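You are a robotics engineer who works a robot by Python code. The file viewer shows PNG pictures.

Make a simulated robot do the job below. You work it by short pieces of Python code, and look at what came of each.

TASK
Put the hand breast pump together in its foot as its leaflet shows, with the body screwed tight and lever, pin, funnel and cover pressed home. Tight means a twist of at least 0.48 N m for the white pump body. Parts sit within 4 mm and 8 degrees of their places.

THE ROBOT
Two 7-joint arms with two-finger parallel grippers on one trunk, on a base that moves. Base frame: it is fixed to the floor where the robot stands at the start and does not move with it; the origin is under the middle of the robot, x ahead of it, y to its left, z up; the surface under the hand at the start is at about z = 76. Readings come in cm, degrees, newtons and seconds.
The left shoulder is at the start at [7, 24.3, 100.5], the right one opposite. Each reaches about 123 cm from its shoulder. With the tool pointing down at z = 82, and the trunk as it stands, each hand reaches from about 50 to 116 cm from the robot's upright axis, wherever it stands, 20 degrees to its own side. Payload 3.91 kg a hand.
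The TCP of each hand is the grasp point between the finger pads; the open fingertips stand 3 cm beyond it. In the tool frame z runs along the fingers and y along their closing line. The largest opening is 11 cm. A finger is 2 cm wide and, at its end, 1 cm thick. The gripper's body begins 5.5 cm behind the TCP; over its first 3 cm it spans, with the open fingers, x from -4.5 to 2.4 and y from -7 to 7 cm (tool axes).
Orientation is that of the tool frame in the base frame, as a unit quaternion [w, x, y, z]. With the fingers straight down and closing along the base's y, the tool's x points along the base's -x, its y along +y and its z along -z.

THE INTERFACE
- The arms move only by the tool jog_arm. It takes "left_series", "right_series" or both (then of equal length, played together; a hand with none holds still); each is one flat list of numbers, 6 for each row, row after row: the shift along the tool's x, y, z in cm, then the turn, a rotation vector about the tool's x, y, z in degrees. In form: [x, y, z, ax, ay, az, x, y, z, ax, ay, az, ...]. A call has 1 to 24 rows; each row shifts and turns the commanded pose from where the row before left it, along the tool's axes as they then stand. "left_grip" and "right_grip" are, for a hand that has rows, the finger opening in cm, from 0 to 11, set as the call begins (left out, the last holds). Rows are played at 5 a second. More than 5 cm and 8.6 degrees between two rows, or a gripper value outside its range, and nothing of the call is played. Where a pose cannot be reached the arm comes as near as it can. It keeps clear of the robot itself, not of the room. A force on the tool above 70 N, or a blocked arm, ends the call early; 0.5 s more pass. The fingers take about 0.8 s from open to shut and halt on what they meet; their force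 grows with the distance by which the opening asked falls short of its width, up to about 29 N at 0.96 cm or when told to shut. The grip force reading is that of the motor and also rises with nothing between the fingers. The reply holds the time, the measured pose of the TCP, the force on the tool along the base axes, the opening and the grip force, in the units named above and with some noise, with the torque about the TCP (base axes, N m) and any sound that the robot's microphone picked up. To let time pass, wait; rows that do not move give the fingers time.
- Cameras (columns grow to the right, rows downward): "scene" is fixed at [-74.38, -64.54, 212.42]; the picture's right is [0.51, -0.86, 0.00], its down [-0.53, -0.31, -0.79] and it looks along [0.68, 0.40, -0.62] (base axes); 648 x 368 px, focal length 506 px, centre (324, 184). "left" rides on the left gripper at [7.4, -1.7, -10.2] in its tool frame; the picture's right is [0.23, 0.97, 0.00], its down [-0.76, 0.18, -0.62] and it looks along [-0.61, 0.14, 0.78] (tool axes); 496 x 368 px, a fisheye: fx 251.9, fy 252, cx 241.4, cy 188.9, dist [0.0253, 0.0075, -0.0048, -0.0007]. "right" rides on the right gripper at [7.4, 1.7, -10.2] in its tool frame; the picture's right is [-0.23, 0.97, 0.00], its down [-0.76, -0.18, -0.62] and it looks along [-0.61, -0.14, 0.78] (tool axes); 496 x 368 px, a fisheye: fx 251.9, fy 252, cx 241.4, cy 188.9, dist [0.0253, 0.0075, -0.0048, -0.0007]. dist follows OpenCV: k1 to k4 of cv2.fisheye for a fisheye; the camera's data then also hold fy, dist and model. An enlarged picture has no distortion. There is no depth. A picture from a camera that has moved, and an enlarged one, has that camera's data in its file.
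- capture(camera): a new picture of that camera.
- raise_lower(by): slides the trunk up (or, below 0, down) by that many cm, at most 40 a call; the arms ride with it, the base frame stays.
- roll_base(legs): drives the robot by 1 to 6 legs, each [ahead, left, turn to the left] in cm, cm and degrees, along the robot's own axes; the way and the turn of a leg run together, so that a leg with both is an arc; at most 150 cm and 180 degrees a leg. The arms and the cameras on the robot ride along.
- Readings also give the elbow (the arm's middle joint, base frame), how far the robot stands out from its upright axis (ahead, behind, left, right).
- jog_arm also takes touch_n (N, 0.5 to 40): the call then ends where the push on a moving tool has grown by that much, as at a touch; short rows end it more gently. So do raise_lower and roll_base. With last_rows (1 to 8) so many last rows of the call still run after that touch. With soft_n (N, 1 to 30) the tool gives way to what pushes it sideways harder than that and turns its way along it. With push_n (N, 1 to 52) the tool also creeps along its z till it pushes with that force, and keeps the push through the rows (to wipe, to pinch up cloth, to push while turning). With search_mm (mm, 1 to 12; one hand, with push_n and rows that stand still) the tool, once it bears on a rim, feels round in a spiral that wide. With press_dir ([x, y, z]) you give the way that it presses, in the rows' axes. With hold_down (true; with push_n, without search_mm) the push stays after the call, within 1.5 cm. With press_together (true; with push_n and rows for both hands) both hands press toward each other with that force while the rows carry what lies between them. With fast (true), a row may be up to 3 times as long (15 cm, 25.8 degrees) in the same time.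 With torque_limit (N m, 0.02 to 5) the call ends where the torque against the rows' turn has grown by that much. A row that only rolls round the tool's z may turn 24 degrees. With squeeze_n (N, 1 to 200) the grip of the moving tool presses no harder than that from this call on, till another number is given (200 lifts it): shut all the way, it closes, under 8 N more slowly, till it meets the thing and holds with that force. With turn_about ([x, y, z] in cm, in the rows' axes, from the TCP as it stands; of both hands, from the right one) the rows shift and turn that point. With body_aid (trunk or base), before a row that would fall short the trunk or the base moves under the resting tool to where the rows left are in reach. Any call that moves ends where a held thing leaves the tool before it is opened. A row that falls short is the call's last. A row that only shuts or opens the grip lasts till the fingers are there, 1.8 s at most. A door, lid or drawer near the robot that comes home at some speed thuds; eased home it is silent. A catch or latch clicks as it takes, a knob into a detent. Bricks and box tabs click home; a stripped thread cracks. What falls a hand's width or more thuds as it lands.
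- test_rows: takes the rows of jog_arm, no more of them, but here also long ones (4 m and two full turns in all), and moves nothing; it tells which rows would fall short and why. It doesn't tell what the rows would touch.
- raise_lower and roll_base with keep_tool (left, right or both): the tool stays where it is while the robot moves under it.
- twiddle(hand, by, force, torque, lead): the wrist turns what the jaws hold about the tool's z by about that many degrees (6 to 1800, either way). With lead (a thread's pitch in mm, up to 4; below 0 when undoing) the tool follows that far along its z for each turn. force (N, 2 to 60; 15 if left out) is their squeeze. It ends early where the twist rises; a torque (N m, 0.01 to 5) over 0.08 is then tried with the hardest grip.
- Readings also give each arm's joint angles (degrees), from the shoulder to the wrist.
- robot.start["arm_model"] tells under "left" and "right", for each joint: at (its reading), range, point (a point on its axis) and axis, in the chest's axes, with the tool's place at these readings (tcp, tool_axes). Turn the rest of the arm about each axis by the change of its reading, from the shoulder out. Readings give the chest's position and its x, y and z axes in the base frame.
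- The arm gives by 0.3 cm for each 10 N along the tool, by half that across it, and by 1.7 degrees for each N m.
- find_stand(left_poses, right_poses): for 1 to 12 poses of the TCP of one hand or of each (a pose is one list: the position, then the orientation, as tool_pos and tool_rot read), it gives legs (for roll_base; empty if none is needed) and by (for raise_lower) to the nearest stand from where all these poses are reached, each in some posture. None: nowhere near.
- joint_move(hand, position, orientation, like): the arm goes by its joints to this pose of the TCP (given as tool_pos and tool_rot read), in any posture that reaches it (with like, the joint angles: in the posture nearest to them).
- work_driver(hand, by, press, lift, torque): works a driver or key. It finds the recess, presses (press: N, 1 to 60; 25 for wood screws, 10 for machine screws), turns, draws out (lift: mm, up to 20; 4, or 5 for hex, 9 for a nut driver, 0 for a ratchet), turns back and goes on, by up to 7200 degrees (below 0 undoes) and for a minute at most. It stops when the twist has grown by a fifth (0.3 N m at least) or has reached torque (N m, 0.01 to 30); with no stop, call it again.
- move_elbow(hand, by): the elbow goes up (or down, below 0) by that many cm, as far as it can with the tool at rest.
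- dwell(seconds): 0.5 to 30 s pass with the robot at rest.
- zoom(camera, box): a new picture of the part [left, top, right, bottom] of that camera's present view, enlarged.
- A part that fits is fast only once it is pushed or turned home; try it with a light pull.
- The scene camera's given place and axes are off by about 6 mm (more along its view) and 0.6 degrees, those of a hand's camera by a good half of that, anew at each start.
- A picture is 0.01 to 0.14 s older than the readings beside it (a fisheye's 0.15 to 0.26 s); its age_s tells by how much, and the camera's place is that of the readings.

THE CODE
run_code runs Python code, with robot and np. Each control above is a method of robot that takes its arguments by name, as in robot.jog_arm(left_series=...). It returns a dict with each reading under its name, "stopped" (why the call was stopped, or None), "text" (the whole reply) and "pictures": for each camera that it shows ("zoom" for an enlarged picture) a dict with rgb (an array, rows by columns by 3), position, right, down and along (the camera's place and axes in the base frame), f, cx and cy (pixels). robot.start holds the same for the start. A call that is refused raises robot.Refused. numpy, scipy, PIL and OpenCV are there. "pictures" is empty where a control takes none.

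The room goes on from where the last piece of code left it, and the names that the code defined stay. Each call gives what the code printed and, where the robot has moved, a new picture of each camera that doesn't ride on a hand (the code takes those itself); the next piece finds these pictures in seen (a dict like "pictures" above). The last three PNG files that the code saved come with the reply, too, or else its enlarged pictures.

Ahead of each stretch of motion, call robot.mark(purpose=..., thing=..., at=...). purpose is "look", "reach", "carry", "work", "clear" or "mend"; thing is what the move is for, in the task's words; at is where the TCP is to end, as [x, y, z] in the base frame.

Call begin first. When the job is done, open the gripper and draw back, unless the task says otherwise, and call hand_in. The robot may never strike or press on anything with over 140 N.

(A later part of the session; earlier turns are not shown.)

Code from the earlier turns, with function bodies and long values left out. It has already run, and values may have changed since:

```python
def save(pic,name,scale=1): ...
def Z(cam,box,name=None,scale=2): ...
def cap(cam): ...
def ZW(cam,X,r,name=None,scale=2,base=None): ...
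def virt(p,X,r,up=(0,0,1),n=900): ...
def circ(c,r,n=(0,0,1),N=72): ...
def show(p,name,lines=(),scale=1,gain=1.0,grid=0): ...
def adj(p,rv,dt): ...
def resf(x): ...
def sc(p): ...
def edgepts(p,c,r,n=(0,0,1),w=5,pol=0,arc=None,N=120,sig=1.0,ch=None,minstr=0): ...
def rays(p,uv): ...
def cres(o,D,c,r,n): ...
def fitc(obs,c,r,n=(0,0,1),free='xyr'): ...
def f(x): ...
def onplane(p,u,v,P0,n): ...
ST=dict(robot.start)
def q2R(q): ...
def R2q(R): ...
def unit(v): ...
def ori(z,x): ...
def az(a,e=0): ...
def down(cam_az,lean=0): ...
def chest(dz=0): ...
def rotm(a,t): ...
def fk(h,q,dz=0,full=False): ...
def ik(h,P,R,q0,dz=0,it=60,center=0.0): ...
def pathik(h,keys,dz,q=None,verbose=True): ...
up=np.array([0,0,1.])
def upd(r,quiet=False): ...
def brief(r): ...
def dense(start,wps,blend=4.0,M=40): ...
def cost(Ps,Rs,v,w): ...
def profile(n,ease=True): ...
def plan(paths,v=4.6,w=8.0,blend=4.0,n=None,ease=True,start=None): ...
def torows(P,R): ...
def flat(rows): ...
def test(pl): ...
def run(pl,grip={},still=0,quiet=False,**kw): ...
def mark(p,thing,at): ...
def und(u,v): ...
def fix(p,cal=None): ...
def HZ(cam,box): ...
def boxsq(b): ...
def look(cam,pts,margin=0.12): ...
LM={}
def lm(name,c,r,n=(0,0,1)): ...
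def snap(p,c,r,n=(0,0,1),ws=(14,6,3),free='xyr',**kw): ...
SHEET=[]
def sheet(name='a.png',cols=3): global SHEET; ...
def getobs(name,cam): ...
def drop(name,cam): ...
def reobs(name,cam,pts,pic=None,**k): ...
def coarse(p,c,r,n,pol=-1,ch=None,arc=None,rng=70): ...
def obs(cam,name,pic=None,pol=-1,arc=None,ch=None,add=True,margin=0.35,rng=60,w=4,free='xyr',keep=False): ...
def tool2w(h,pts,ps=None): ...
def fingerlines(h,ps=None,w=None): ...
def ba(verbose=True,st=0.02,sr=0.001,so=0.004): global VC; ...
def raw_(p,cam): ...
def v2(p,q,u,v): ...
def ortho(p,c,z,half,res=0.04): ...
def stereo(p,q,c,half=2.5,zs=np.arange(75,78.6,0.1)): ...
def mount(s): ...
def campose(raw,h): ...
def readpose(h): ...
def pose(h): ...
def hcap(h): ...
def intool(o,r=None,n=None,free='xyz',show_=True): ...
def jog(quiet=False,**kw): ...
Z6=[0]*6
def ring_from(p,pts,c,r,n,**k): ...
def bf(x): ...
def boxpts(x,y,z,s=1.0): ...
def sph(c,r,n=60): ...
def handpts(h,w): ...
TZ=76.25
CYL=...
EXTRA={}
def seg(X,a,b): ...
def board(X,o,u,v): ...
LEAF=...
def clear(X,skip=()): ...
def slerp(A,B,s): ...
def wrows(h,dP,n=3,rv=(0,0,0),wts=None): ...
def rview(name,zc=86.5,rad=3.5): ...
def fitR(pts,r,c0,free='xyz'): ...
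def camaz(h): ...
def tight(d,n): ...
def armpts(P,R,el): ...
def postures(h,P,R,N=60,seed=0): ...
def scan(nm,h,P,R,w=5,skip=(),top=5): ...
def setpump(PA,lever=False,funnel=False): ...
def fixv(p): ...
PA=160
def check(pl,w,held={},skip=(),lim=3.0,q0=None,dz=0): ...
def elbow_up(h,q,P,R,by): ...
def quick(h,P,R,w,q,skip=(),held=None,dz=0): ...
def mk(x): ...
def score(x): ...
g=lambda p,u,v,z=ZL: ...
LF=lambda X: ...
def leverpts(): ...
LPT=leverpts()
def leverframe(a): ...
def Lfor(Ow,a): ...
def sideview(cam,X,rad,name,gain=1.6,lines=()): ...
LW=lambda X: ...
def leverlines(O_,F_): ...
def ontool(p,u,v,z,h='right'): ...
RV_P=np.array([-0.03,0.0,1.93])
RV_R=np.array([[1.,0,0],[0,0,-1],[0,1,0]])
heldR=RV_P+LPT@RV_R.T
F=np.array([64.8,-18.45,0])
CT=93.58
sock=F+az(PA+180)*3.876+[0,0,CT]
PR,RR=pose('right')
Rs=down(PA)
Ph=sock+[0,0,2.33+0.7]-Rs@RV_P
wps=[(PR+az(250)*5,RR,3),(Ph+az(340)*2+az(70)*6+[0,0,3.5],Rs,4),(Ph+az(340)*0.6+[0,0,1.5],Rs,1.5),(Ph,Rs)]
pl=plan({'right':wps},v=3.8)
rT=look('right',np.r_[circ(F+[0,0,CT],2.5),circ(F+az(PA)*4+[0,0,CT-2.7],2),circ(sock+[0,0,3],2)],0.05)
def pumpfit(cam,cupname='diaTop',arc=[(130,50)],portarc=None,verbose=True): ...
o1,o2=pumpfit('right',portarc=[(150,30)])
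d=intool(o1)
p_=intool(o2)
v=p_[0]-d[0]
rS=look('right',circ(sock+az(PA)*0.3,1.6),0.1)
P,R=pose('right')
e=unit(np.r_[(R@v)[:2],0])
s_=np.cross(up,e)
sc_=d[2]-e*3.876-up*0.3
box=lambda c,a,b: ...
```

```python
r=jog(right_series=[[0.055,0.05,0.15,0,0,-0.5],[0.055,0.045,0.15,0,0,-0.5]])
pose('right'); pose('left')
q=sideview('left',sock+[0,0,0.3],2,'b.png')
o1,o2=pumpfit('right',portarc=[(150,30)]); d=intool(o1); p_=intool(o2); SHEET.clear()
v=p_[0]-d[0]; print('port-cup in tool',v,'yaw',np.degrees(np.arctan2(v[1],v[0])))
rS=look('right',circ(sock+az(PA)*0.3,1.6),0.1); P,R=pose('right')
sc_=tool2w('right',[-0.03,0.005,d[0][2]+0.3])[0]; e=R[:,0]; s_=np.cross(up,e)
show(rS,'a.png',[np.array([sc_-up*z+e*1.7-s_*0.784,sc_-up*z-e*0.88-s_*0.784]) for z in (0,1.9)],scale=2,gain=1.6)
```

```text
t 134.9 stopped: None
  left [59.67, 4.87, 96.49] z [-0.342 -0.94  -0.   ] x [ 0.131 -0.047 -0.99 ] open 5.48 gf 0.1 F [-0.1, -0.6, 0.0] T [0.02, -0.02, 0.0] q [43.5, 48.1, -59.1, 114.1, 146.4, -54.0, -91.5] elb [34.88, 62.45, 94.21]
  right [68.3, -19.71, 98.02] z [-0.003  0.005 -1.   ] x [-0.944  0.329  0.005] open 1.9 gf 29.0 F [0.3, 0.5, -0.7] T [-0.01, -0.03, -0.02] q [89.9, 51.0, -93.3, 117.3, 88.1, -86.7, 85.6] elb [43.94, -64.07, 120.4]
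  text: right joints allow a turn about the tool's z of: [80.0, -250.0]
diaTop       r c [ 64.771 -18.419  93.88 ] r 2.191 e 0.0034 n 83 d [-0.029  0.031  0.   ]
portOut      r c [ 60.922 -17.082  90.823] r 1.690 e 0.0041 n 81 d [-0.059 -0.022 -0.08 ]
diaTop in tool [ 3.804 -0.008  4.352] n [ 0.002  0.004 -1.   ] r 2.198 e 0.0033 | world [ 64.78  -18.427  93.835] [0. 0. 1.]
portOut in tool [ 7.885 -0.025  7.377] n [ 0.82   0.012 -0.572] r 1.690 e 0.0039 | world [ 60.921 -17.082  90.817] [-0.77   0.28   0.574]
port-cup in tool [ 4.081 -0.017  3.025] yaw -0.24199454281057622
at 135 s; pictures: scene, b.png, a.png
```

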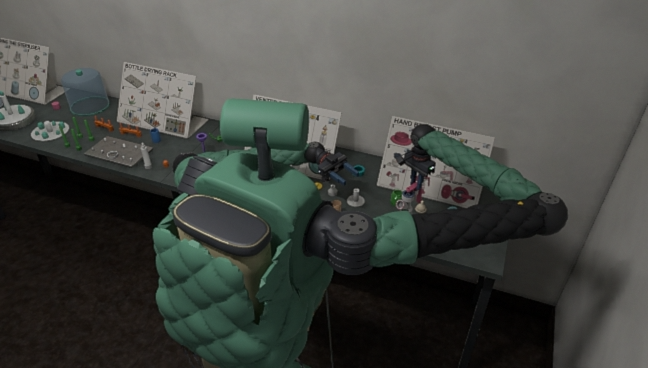

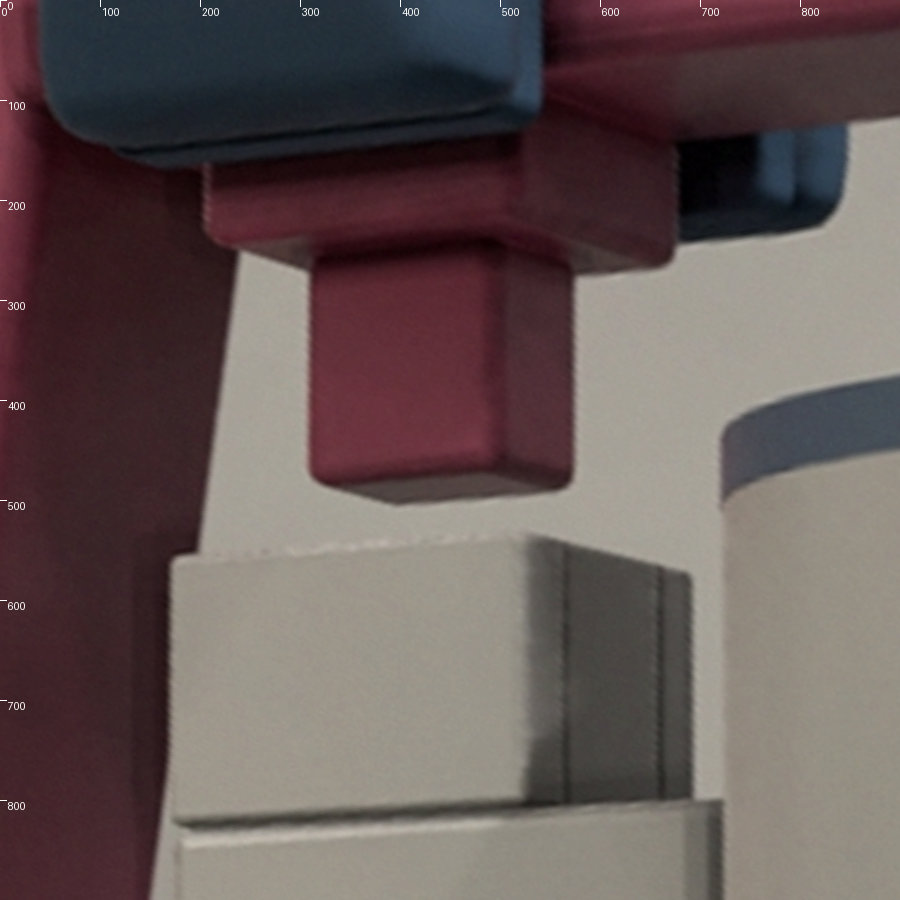

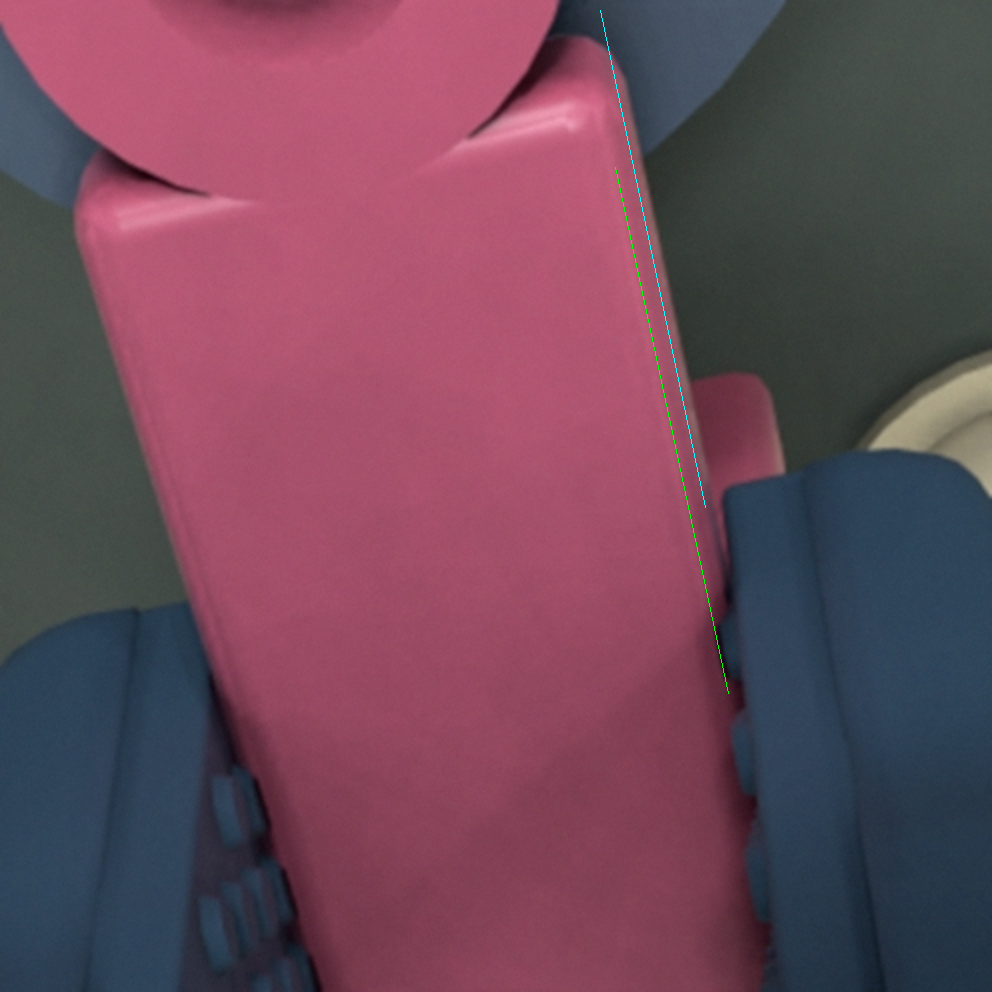

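```python
P0=pose('right')[0]
mark('work','lever, pressed into its socket',P0+[0,0,-1.45])
r=jog(right_series=[[-0.04,0,0.15,0,0,0]]+[[0,0,0.15,0,0,0]]*11,touch_n=5)
print(pose('right')[0]-P0); pose('left')
q=sideview('left',sock+[-1,0,0],3,'b.png')
```

```text
t 137.9 stopped: stopped in row 12 (right hand): the force on the tool changed by as much as was asked; the commanded pose now lies on the row's line, as far along as the tool got
  left [59.66, 4.87, 96.49] z [-0.342 -0.94  -0.   ] x [ 0.131 -0.047 -0.99 ] open 5.48 gf 0.1 F [-0.4, 0.5, 0.2] T [-0.01, 0.0, 0.01] q [43.5, 48.1, -59.1, 114.0, 146.4, -54.0, -91.5] elb [34.92, 62.34, 94.21]
  right [68.43, -19.71, 96.71] z [-0.003 -0.004 -1.   ] x [-0.944  0.331  0.001] open 1.9 gf 29.0 F [0.3, 0.6, 1.1] T [-0.06, -0.04, 0.0] q [89.0, 50.8, -93.6, 117.0, 87.1, -86.3, 85.7] elb [43.94, -63.65, 119.95]
  text: right joints allow a turn about the tool's z of: [80.0, -250.0] | heard: snap | stopped in row 12 (right hand): the force on the tool changed by as much as was asked; the commanded pose now lies on the row's line, as far along as the tool got
[-0.081  0.015 -1.275]
at 138 s; pictures: scene, b.png
```

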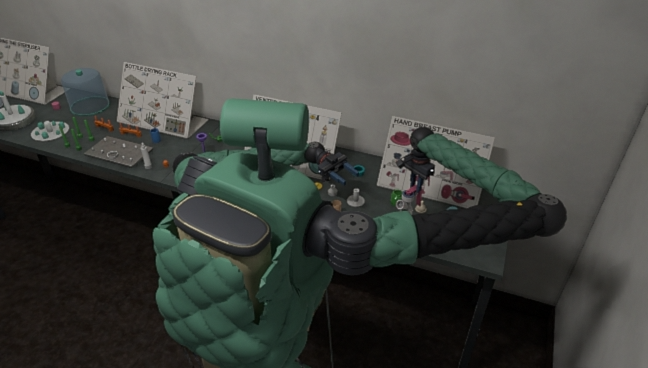

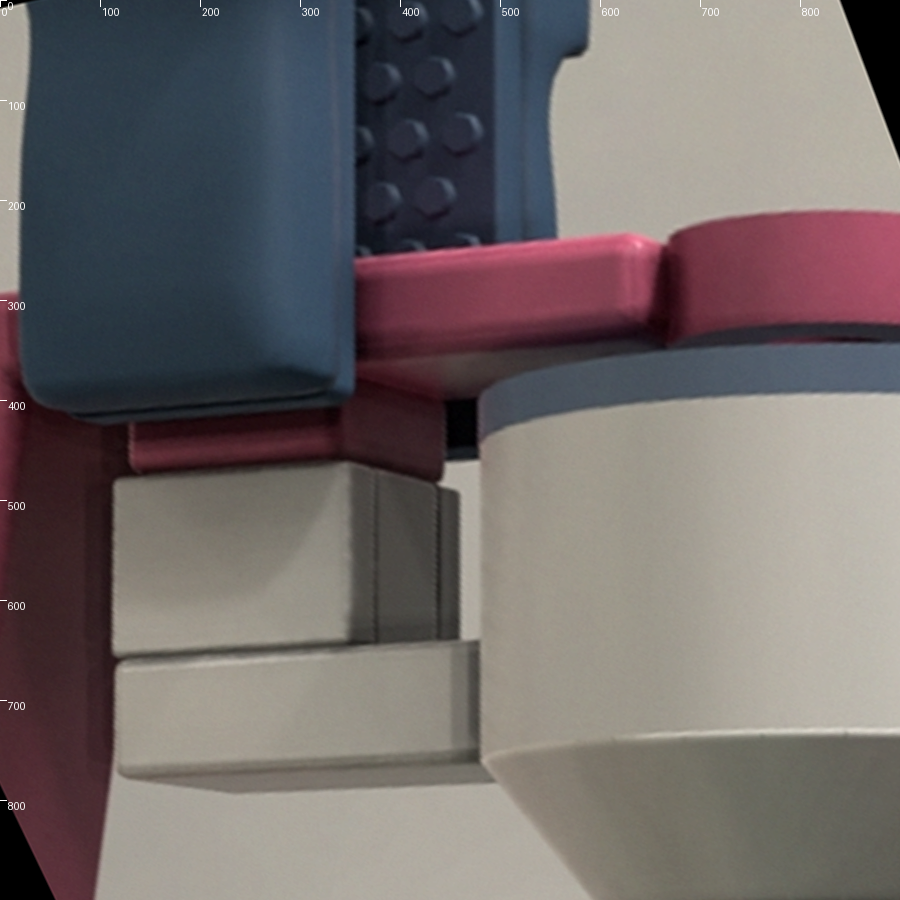

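```python
import inspect
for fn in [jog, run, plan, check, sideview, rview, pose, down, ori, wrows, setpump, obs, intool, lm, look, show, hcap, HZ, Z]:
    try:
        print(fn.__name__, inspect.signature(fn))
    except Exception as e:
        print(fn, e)
print(ST.keys())
print({k:ST[k] for k in ST if k not in ('text','pictures')})
```

```text
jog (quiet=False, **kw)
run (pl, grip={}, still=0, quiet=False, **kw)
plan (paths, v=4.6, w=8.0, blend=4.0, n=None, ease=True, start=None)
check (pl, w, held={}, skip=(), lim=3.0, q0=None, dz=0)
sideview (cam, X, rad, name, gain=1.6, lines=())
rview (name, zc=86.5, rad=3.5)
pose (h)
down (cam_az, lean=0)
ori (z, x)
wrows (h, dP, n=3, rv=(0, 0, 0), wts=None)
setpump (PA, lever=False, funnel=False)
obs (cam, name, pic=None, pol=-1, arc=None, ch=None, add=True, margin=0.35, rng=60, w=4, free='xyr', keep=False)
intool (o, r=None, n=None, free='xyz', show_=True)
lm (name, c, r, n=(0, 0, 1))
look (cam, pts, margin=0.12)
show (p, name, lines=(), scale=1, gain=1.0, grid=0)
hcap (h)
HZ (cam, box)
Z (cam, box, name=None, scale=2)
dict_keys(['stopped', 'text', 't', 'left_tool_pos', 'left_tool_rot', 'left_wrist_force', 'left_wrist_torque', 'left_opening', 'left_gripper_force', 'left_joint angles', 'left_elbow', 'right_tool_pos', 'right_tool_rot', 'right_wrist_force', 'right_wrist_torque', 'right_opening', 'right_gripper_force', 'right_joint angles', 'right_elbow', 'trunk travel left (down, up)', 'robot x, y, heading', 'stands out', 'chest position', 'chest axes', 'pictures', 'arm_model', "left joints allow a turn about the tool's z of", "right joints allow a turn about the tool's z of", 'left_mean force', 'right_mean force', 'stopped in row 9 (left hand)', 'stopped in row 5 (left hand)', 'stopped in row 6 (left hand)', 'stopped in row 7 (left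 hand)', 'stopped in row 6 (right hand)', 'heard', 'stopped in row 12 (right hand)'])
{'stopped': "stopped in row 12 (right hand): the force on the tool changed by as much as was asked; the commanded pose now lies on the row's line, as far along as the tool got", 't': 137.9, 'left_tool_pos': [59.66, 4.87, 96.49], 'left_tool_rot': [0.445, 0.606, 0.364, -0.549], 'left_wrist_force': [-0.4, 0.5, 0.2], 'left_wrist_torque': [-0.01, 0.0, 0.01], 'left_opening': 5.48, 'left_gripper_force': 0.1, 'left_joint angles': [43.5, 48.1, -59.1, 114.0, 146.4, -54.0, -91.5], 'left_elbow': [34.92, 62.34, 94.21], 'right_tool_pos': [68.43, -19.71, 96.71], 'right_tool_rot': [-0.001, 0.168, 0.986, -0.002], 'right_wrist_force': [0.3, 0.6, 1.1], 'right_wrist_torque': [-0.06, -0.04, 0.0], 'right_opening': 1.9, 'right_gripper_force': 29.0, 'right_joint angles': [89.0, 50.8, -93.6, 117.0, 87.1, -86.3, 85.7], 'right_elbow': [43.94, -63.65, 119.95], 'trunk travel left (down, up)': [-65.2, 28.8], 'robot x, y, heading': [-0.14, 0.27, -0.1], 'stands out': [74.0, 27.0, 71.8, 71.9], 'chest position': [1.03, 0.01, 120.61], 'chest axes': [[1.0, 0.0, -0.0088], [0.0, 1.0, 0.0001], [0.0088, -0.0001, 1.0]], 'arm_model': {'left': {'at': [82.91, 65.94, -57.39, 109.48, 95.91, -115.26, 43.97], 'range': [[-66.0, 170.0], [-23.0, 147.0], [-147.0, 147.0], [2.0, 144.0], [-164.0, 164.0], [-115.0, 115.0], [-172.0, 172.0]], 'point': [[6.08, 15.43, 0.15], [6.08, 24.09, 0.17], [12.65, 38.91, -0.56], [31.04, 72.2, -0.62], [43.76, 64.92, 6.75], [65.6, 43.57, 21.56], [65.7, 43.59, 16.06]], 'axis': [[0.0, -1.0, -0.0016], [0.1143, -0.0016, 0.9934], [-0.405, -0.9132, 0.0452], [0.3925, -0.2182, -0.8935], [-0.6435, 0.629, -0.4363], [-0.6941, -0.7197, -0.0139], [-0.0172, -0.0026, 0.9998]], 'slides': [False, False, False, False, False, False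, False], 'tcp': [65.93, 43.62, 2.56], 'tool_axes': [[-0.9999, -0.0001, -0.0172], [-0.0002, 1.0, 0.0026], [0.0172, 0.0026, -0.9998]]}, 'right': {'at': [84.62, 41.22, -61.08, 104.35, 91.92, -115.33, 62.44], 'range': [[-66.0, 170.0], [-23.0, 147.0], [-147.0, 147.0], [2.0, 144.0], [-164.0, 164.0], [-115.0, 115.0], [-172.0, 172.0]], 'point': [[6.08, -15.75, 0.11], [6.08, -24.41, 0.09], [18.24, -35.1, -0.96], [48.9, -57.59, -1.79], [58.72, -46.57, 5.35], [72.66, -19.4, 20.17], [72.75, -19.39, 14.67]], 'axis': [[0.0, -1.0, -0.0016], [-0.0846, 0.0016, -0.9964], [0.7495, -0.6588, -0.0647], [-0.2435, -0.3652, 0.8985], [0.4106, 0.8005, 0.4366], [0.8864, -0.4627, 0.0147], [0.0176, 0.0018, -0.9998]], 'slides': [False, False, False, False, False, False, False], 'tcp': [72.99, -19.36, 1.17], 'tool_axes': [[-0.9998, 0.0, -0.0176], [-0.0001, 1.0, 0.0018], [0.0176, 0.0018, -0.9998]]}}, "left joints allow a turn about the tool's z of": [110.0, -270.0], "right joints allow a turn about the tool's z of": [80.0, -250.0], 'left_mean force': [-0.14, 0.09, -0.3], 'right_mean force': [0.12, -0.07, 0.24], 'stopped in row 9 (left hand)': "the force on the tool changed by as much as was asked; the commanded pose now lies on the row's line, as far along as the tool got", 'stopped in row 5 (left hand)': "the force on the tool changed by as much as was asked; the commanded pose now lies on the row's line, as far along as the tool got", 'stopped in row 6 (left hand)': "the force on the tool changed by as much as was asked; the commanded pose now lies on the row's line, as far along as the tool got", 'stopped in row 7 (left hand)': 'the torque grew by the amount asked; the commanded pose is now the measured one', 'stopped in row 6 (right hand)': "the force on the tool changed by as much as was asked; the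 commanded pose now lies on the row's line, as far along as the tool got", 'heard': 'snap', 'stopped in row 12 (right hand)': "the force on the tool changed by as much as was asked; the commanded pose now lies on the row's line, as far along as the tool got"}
at 138 s; pictures: none, as the robot has not moved
```

```python
import PIL.Image as Im
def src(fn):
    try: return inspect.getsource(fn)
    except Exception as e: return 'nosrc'
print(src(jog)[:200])
p=sideview('left',np.array([66,-18.8,94.5]),6,'a1.png')
p2=look('scene',[[50,-30,76],[70,50,76],[70,-30,100],[50,50,76]])
show(p2,'a2.png',scale=2)
p3=hcap('right'); show(p3,'a3.png',scale=2)
print(F,CT,PA,TZ)
print(CYL.keys(), EXTRA.keys() if hasattr(EXTRA,'keys') else EXTRA)
print(LM.keys())
```

```text
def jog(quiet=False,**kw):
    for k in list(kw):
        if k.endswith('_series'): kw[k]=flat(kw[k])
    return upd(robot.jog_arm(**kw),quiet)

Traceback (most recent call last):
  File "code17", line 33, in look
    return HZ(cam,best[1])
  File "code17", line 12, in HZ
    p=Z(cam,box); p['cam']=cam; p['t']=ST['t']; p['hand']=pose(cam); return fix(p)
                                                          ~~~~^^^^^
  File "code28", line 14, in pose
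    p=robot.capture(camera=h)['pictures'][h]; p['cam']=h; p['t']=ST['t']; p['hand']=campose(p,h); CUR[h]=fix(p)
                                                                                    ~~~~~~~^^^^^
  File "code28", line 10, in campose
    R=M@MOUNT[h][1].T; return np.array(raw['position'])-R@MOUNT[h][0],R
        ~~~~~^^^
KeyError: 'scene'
at 138 s; pictures: a1.png
```

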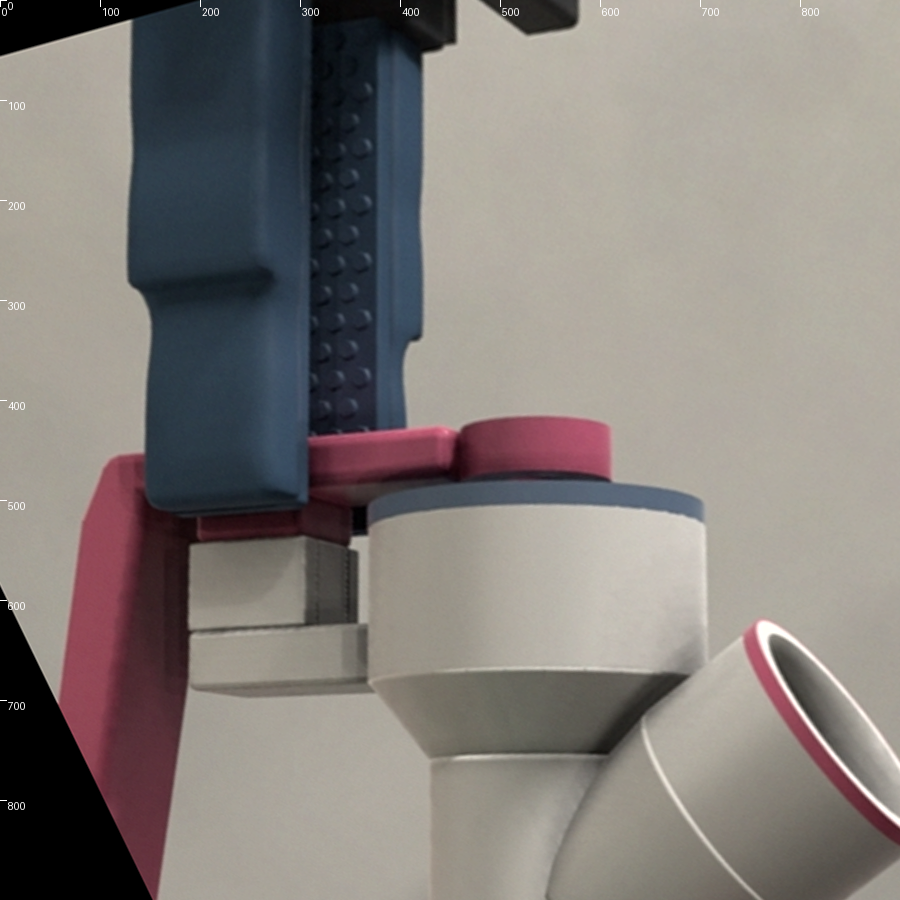

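```python
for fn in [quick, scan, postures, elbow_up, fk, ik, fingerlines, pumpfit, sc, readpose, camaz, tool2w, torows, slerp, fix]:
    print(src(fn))
print(CYL); print(EXTRA); print(LEAF)
print({k:v for k,v in LM.items()})
p=Z('scene',[180,60,520,300]); save(p['rgb'],'a2.png') if False else show(p,'a2.png',scale=2)
```

```text
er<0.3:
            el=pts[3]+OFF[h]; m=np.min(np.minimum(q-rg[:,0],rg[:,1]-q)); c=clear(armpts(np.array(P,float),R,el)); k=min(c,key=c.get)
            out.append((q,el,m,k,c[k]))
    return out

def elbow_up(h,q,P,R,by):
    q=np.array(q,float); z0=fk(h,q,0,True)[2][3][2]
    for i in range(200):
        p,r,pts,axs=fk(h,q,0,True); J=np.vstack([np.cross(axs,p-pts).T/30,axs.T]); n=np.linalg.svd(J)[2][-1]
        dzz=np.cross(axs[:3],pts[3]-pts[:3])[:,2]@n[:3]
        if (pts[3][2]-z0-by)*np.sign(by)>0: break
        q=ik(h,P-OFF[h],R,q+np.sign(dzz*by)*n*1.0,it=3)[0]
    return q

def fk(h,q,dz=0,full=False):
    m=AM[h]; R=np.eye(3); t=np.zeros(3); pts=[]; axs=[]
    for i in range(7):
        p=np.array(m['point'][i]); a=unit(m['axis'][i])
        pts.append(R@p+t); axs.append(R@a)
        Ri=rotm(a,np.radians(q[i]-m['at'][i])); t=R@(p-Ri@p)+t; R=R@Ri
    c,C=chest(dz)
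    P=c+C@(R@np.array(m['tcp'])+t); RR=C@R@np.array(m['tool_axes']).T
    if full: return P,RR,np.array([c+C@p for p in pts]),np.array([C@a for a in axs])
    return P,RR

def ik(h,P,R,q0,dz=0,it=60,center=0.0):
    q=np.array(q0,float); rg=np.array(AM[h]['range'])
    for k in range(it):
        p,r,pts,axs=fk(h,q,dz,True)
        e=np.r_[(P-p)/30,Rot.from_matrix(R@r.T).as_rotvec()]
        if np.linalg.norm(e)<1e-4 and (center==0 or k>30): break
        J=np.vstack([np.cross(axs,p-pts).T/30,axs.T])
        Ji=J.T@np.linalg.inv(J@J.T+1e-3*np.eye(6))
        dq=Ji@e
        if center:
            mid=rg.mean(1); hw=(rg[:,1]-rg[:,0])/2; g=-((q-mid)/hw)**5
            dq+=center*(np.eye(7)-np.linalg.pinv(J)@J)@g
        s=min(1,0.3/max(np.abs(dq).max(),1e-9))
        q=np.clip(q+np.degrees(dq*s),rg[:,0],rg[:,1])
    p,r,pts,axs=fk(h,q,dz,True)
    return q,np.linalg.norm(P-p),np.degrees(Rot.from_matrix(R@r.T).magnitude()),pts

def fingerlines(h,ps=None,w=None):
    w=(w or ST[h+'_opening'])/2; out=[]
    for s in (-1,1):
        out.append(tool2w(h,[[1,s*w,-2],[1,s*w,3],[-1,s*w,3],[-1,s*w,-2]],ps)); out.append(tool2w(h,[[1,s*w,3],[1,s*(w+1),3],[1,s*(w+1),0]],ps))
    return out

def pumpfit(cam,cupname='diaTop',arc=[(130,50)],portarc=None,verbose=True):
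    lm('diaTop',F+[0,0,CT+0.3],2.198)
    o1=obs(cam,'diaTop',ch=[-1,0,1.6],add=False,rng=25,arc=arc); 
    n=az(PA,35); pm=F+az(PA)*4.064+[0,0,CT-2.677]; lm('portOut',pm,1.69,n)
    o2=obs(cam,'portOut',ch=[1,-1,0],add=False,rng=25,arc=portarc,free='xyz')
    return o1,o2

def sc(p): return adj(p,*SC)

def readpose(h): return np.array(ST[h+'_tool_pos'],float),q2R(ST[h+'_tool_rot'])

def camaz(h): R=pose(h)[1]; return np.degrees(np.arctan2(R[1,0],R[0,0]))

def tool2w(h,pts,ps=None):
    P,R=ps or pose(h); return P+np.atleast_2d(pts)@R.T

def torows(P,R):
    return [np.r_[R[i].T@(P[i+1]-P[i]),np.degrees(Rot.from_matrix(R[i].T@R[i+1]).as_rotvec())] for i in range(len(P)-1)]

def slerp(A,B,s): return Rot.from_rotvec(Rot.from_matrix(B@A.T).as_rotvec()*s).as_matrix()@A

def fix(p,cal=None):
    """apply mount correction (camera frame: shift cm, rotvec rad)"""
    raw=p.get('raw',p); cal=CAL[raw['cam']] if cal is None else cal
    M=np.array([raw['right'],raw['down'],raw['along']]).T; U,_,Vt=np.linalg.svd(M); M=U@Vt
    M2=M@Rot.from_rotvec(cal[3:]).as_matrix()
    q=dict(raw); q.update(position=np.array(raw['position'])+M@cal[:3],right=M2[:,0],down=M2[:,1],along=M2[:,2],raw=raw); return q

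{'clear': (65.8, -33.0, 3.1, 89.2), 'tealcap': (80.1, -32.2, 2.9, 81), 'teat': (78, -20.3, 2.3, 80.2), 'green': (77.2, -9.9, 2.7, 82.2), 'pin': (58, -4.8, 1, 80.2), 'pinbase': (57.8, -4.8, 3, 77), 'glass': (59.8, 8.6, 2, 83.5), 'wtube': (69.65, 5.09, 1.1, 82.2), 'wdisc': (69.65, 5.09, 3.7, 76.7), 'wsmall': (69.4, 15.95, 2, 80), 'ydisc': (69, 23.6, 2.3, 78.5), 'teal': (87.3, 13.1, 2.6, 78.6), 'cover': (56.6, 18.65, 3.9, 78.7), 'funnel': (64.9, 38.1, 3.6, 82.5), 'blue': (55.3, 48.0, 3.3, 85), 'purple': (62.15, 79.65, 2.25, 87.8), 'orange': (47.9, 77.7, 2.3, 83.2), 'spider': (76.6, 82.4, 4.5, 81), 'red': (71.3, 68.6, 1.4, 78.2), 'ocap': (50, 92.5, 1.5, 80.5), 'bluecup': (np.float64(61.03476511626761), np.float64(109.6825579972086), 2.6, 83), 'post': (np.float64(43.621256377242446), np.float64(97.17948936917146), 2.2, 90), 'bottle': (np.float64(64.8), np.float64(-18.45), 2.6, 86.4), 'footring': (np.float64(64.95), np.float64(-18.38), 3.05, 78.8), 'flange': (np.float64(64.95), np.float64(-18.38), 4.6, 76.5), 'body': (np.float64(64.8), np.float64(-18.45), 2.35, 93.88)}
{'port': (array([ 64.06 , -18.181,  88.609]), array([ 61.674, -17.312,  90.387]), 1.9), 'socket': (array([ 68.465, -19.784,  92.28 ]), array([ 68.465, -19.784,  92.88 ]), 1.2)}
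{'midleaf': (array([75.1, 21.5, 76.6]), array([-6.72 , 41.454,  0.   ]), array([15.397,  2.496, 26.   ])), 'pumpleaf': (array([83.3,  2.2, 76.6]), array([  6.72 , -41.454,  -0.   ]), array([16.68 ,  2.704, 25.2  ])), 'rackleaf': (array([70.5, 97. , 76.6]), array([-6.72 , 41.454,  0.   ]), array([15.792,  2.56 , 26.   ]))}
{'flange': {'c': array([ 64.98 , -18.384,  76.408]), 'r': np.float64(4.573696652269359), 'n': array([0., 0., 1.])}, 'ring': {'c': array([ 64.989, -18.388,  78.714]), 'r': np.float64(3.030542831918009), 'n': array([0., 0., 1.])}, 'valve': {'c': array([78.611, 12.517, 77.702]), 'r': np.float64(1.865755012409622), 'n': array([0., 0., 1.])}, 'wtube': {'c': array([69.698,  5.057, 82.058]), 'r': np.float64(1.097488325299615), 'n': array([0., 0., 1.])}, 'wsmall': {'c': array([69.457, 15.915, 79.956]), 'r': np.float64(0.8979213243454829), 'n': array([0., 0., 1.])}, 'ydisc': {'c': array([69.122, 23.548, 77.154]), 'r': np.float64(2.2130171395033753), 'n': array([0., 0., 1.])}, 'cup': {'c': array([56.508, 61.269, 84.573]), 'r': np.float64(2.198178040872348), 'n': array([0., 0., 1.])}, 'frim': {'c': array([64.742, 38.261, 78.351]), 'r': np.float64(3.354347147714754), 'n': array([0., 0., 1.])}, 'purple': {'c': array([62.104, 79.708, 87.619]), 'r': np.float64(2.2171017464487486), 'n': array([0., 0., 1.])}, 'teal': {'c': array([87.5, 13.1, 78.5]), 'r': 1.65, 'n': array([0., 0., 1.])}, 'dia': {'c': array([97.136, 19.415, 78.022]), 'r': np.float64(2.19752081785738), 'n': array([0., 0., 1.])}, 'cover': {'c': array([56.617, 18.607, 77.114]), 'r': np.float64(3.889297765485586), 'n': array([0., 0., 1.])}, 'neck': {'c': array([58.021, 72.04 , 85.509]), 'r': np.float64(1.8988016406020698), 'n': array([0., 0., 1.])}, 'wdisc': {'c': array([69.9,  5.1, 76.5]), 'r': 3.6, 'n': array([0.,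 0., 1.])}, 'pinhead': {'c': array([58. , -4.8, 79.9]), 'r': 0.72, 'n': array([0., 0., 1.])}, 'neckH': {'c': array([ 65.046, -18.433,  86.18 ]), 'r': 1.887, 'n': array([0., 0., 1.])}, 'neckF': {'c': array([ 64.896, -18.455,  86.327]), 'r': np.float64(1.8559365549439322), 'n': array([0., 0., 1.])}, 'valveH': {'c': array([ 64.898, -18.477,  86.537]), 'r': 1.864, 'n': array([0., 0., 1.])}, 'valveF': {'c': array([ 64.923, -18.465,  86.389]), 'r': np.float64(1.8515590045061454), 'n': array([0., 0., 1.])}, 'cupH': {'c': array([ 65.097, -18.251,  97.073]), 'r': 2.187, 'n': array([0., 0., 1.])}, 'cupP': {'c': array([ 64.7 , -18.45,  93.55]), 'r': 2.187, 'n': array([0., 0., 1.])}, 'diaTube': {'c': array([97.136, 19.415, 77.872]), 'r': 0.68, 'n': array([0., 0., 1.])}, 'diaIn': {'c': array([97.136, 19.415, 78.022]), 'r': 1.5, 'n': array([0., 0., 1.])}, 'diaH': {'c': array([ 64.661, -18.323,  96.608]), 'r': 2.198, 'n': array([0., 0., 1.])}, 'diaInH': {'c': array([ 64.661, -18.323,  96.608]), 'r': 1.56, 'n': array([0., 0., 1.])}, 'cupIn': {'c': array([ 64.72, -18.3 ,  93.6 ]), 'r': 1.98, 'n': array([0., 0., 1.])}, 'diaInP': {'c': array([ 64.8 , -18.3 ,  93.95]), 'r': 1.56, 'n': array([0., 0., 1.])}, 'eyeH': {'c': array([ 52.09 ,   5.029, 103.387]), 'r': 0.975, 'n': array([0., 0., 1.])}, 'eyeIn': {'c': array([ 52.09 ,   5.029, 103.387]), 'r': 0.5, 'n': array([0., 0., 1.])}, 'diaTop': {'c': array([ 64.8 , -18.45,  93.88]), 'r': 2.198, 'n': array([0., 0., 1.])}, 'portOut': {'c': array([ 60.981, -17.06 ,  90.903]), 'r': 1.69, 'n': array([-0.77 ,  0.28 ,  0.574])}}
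at 138 s; pictures: a2.png
```

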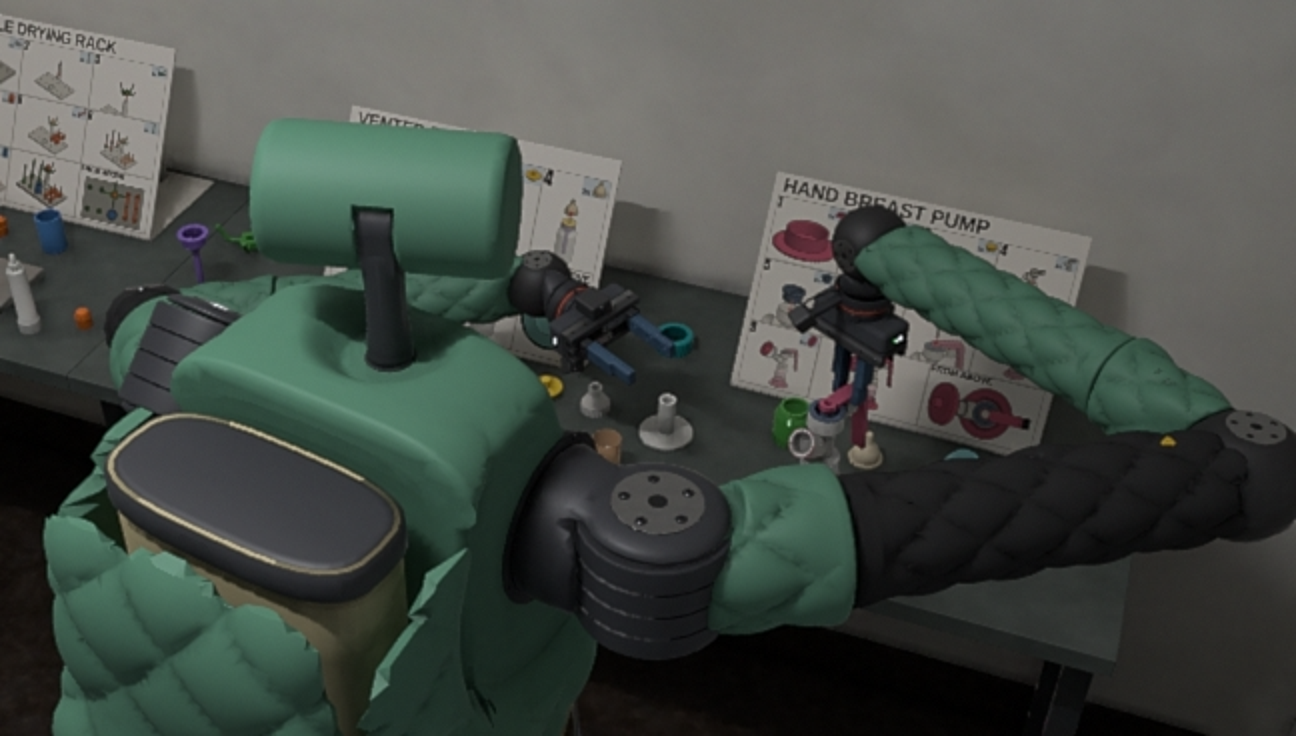

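```python
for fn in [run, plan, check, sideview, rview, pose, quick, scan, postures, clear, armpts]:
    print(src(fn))
p3=hcap('right'); show(p3,'a3.png',scale=2,gain=1.5)
p3=hcap('left'); show(p3,'a2.png',scale=2,gain=1.5)
```

```text
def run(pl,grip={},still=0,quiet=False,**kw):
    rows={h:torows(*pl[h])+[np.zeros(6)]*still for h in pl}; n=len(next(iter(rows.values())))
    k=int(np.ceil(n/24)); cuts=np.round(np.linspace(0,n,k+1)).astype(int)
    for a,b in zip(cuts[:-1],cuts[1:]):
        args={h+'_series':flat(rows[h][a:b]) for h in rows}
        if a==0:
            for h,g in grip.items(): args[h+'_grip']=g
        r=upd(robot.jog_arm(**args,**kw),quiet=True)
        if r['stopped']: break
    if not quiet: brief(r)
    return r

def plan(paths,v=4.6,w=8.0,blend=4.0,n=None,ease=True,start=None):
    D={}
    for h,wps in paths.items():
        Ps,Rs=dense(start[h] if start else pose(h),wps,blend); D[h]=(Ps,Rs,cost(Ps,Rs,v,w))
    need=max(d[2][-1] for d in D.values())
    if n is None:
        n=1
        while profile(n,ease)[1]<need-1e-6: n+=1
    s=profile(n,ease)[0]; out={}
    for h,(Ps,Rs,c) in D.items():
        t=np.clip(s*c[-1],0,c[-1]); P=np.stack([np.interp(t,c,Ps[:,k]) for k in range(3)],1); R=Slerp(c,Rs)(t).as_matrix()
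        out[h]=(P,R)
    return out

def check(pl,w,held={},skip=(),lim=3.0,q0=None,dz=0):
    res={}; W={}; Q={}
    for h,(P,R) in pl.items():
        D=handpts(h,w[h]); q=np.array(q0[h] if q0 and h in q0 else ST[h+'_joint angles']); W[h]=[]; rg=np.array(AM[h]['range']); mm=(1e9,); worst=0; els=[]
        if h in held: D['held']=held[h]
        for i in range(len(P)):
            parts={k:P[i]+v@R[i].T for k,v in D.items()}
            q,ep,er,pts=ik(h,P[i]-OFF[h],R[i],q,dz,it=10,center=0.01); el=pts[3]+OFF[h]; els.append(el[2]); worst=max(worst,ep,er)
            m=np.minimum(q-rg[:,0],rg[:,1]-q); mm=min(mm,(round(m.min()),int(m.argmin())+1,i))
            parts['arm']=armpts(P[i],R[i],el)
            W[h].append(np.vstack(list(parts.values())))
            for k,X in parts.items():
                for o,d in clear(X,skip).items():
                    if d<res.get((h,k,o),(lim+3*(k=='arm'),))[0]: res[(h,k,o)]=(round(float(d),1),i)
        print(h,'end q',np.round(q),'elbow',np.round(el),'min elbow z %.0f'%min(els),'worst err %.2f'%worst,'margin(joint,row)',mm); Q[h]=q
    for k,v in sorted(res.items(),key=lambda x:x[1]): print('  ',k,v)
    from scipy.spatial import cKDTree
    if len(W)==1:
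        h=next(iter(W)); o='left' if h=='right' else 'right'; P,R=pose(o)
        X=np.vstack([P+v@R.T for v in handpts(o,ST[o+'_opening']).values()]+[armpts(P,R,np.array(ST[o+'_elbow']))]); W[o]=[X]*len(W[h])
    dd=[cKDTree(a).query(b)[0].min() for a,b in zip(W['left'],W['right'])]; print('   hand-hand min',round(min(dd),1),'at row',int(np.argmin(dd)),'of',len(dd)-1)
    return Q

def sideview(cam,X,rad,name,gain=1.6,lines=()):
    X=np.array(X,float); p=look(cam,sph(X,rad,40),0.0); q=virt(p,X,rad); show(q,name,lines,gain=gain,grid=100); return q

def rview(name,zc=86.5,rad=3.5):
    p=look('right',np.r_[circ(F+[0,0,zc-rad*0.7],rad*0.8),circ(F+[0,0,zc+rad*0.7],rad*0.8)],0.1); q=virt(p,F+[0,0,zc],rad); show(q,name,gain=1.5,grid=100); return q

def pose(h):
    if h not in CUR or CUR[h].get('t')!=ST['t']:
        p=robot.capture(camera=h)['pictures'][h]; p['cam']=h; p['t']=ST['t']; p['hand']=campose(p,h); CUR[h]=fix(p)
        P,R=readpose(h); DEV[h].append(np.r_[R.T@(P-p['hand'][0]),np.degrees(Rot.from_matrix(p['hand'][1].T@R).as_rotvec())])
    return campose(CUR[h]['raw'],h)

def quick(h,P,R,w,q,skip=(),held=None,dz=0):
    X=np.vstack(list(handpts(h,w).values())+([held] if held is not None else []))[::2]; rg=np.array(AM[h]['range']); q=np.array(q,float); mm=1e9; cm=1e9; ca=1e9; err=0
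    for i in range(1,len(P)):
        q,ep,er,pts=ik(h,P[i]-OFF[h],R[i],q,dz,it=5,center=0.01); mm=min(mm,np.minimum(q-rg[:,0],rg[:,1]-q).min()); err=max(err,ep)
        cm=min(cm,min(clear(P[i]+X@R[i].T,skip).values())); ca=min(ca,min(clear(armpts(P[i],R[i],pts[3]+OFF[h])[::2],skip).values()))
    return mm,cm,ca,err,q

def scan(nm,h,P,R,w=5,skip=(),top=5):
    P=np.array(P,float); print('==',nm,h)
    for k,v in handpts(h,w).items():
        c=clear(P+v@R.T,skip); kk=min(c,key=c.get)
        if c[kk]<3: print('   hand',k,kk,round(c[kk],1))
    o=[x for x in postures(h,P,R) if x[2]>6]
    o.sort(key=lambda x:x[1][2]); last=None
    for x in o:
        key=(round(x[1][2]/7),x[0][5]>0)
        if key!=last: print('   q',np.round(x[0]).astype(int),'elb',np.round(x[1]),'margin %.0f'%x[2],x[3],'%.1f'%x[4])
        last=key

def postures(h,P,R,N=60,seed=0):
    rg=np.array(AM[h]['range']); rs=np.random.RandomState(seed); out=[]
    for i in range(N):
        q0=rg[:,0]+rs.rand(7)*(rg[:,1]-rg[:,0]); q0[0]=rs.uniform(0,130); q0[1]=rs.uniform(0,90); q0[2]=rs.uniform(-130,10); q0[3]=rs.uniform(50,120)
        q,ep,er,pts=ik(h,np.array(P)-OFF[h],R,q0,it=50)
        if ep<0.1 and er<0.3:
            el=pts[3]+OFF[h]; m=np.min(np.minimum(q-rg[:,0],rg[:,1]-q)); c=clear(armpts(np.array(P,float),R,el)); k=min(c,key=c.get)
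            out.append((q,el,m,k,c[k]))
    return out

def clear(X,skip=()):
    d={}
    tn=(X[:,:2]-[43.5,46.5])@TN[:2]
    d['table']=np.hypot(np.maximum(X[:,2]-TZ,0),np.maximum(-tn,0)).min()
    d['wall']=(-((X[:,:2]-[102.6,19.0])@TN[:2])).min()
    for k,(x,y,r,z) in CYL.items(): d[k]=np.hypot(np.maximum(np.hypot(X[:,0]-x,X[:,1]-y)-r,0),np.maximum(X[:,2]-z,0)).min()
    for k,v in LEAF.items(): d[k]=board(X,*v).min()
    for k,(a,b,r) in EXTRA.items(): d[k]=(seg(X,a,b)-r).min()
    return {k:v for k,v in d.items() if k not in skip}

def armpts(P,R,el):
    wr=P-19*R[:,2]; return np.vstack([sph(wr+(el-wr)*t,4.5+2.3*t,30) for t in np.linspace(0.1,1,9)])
at 138 s; pictures: a3.png, a2.png
```

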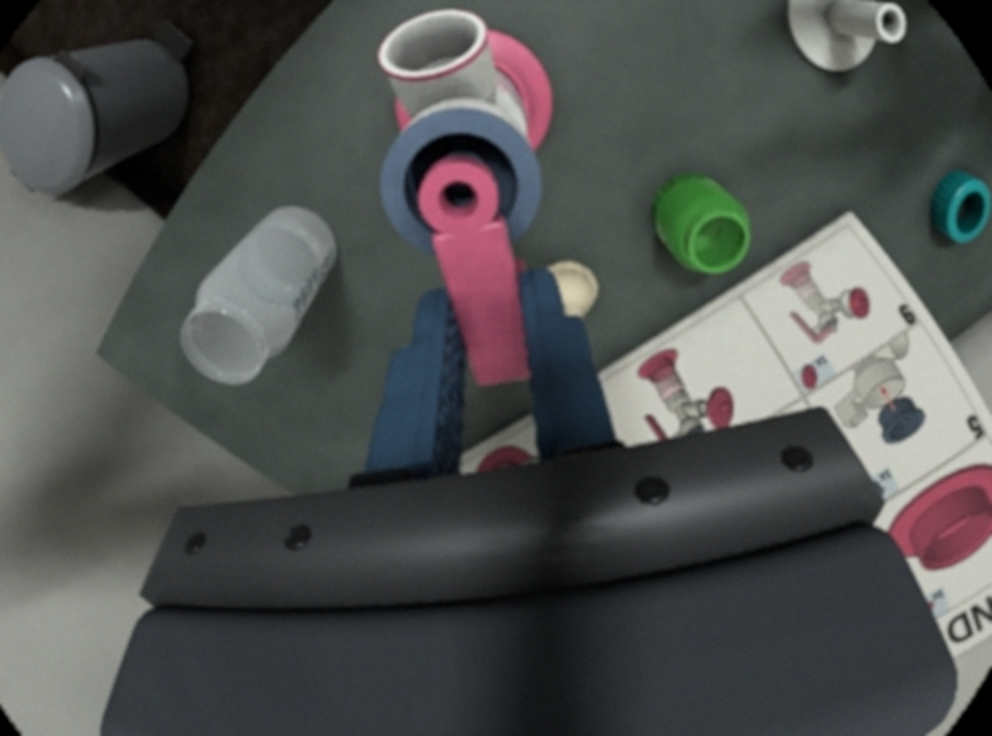

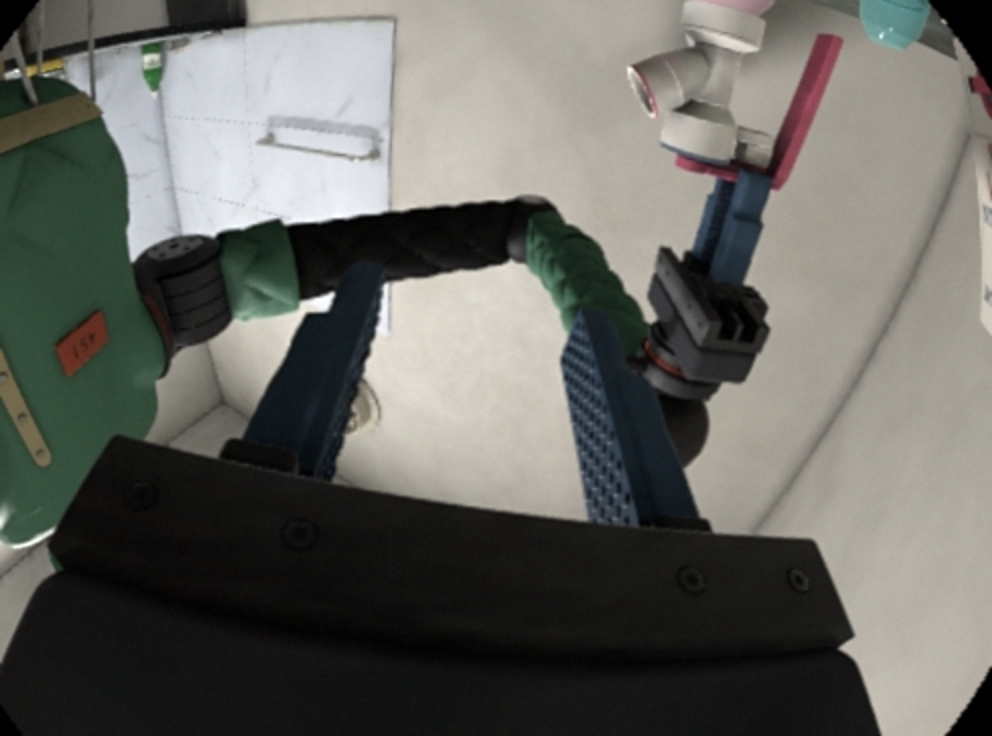

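```python
PA=160.6
setpump(PA,lever=True)
Pr,Rr=pose('right'); Pl,Rl=pose('left')
print(Pr,Pl)
PIN=np.array([57.9,-4.75,79.95])
Rp=down(175)
pl=plan({'right':[(Pr+[0,0,3.6],Rr,2.0),(np.array([60.0,-8.5,100.0]),slerp(Rr,Rp,0.7),5.0),(PIN+[0,0,11],Rp,3),(PIN+[0,0,6.0],Rp)],
         'left':[(Pl-Rl[:,2]*9.0+[0,0,0.5],Rl)]},v=3.6)
Q=check(pl,{'right':3.4,'left':5.5}); test(pl)
print(np.round(pl['right'][0],1))
```

```text
[ 68.295 -19.681  96.904] [59.737  4.72  96.4  ]
right end q [  82.   37. -100.  123.   77.  -81.   93.] elbow [ 53. -54. 113.] min elbow z 113 worst err 0.00 margin(joint,row) (19, 4, 6)
left end q [ 36.  49. -46. 110. 145. -66. -89.] elbow [32. 64. 91.] min elbow z 91 worst err 0.00 margin(joint,row) (18, 5, 0)
   ('right', 'finger', 'lever1') (0.7, 0)
   ('right', 'finger', 'body') (0.8, 0)
   ('right', 'finger', 'socket') (0.8, 0)
   ('right', 'finger', 'lever2') (1.3, 0)
   ('right', 'finger', 'pin') (2.8, 10)
   ('left', 'arm', 'blue') (4.2, 4)
   hand-hand min 6.4 at row 7 of 10
rows 10 test: every row is in reach
[[ 68.3 -19.7  96.9]
 [ 68.3 -19.7  98.8]
 [ 66.7 -17.6 100.4]
 [ 64.6 -14.7 100.3]
 [ 62.5 -11.9 100.1]
 [ 60.6  -9.2  99. ]
 [ 59.2  -7.1  96.5]
 [ 58.5  -5.8  93.4]
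 [ 58.   -4.9  90. ]
 [ 57.9  -4.8  87.4]
 [ 57.9  -4.8  86. ]]
at 138 s; pictures: scene
```

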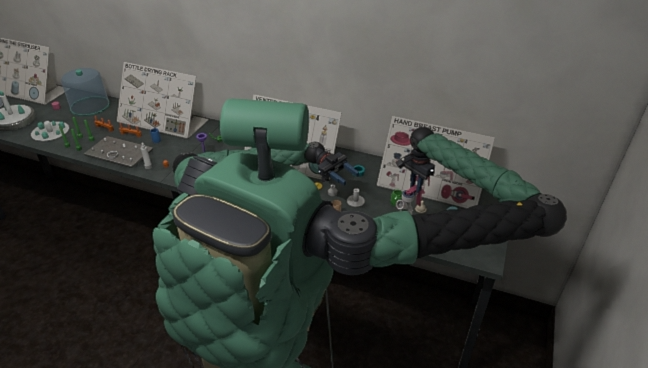

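```python
Rl2=ori(az(255,-10),-up)
pl=plan({'right':[(Pr+[0,0,3.8],Rr,2.0),(np.array([60.0,-8.5,100.0]),slerp(Rr,Rp,0.7),5.0),(PIN+[0,0,11],Rp,3),(PIN+[0,0,5.6],Rp)],
         'left':[(Pl-Rl[:,2]*8.5+[0,0,2.0],Rl2)]},v=3.4)
Q=check(pl,{'right':3.4,'left':5.5}); test(pl)
mark('clear','lever',Pr+[0,0,3.8])
jog(right_series=[Z6],right_grip=3.4)
mark('reach','pin',PIN+[0,0,5.6])
run(pl)
p=hcap('right'); show(p,'a1.png',scale=2,gain=1.4)
q=look('right',sph(PIN-[0,0,1.5],3.2,40)); show(virt(q,PIN-[0,0,1.5],3.2),'a2.png',[circ(PIN,0.73)],gain=1.5,grid=100)
hcap('left'); sideview('left',np.array([65.5,-18.6,93.5]),5,'a3.png')
```

```text
right end q [  82.   37. -100.  123.   76.  -81.   93.] elbow [ 53. -54. 113.] min elbow z 113 worst err 0.00 margin(joint,row) (19, 4, 6)
left end q [ 42.  54. -51. 114. 138. -58. -74.] elbow [33. 66. 96.] min elbow z 93 worst err 0.00 margin(joint,row) (18, 5, 0)
   ('right', 'finger', 'lever1') (0.7, 0)
   ('right', 'finger', 'body') (0.8, 0)
   ('right', 'finger', 'socket') (0.8, 0)
   ('right', 'finger', 'lever2') (1.3, 0)
   ('right', 'finger', 'pin') (2.4, 11)
   ('left', 'arm', 'blue') (4.5, 0)
   hand-hand min 5.9 at row 8 of 11
rows 11 test: every row is in reach
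t 138.4 stopped: None
  left [59.68, 4.88, 96.48] z [-0.342 -0.94  -0.   ] x [ 0.131 -0.047 -0.99 ] open 5.48 gf 0.0 F [0.6, 0.4, -1.1] T [0.0, -0.01, -0.01] q [43.5, 48.1, -59.1, 114.0, 146.4, -54.0, -91.5] elb [34.92, 62.34, 94.21]
  right [68.32, -19.77, 96.76] z [ 0.003  0.006 -1.   ] x [-0.944  0.331 -0.001] open 3.41 gf 0.1 F [-0.4, 0.3, -0.1] T [0.0, 0.02, 0.01] q [88.9, 50.9, -93.6, 117.3, 86.8, -86.0, 85.8] elb [43.85, -64.11, 119.75]
  text: right joints allow a turn about the tool's z of: [80.0, -250.0]
t 141.6 stopped: None
  left [62.61, 12.84, 98.37] z [-0.257 -0.951 -0.17 ] x [ 0.042  0.165 -0.985] open 5.48 gf 0.0 F [0.4, -0.7, 0.6] T [-0.03, 0.0, 0.01] q [50.0, 56.9, -61.3, 114.4, 144.4, -54.9, -79.7] elb [32.95, 67.81, 101.44]
  right [57.93, -4.66, 85.6] z [ 0.002  0.008 -1.   ] x [-0.996  0.086 -0.002] open 3.41 gf 0.0 F [0.9, -0.6, -0.4] T [0.01, -0.02, 0.05] q [81.0, 37.4, -99.2, 123.6, 75.3, -81.3, 92.8] elb [51.84, -54.11, 113.17]
  text: left joints allow a turn about the tool's z of: [120.0, -270.0] | right joints allow a turn about the tool's z of: [80.0, -260.0]
at 142 s; pictures: scene, a1.png, a2.png, a3.png
```

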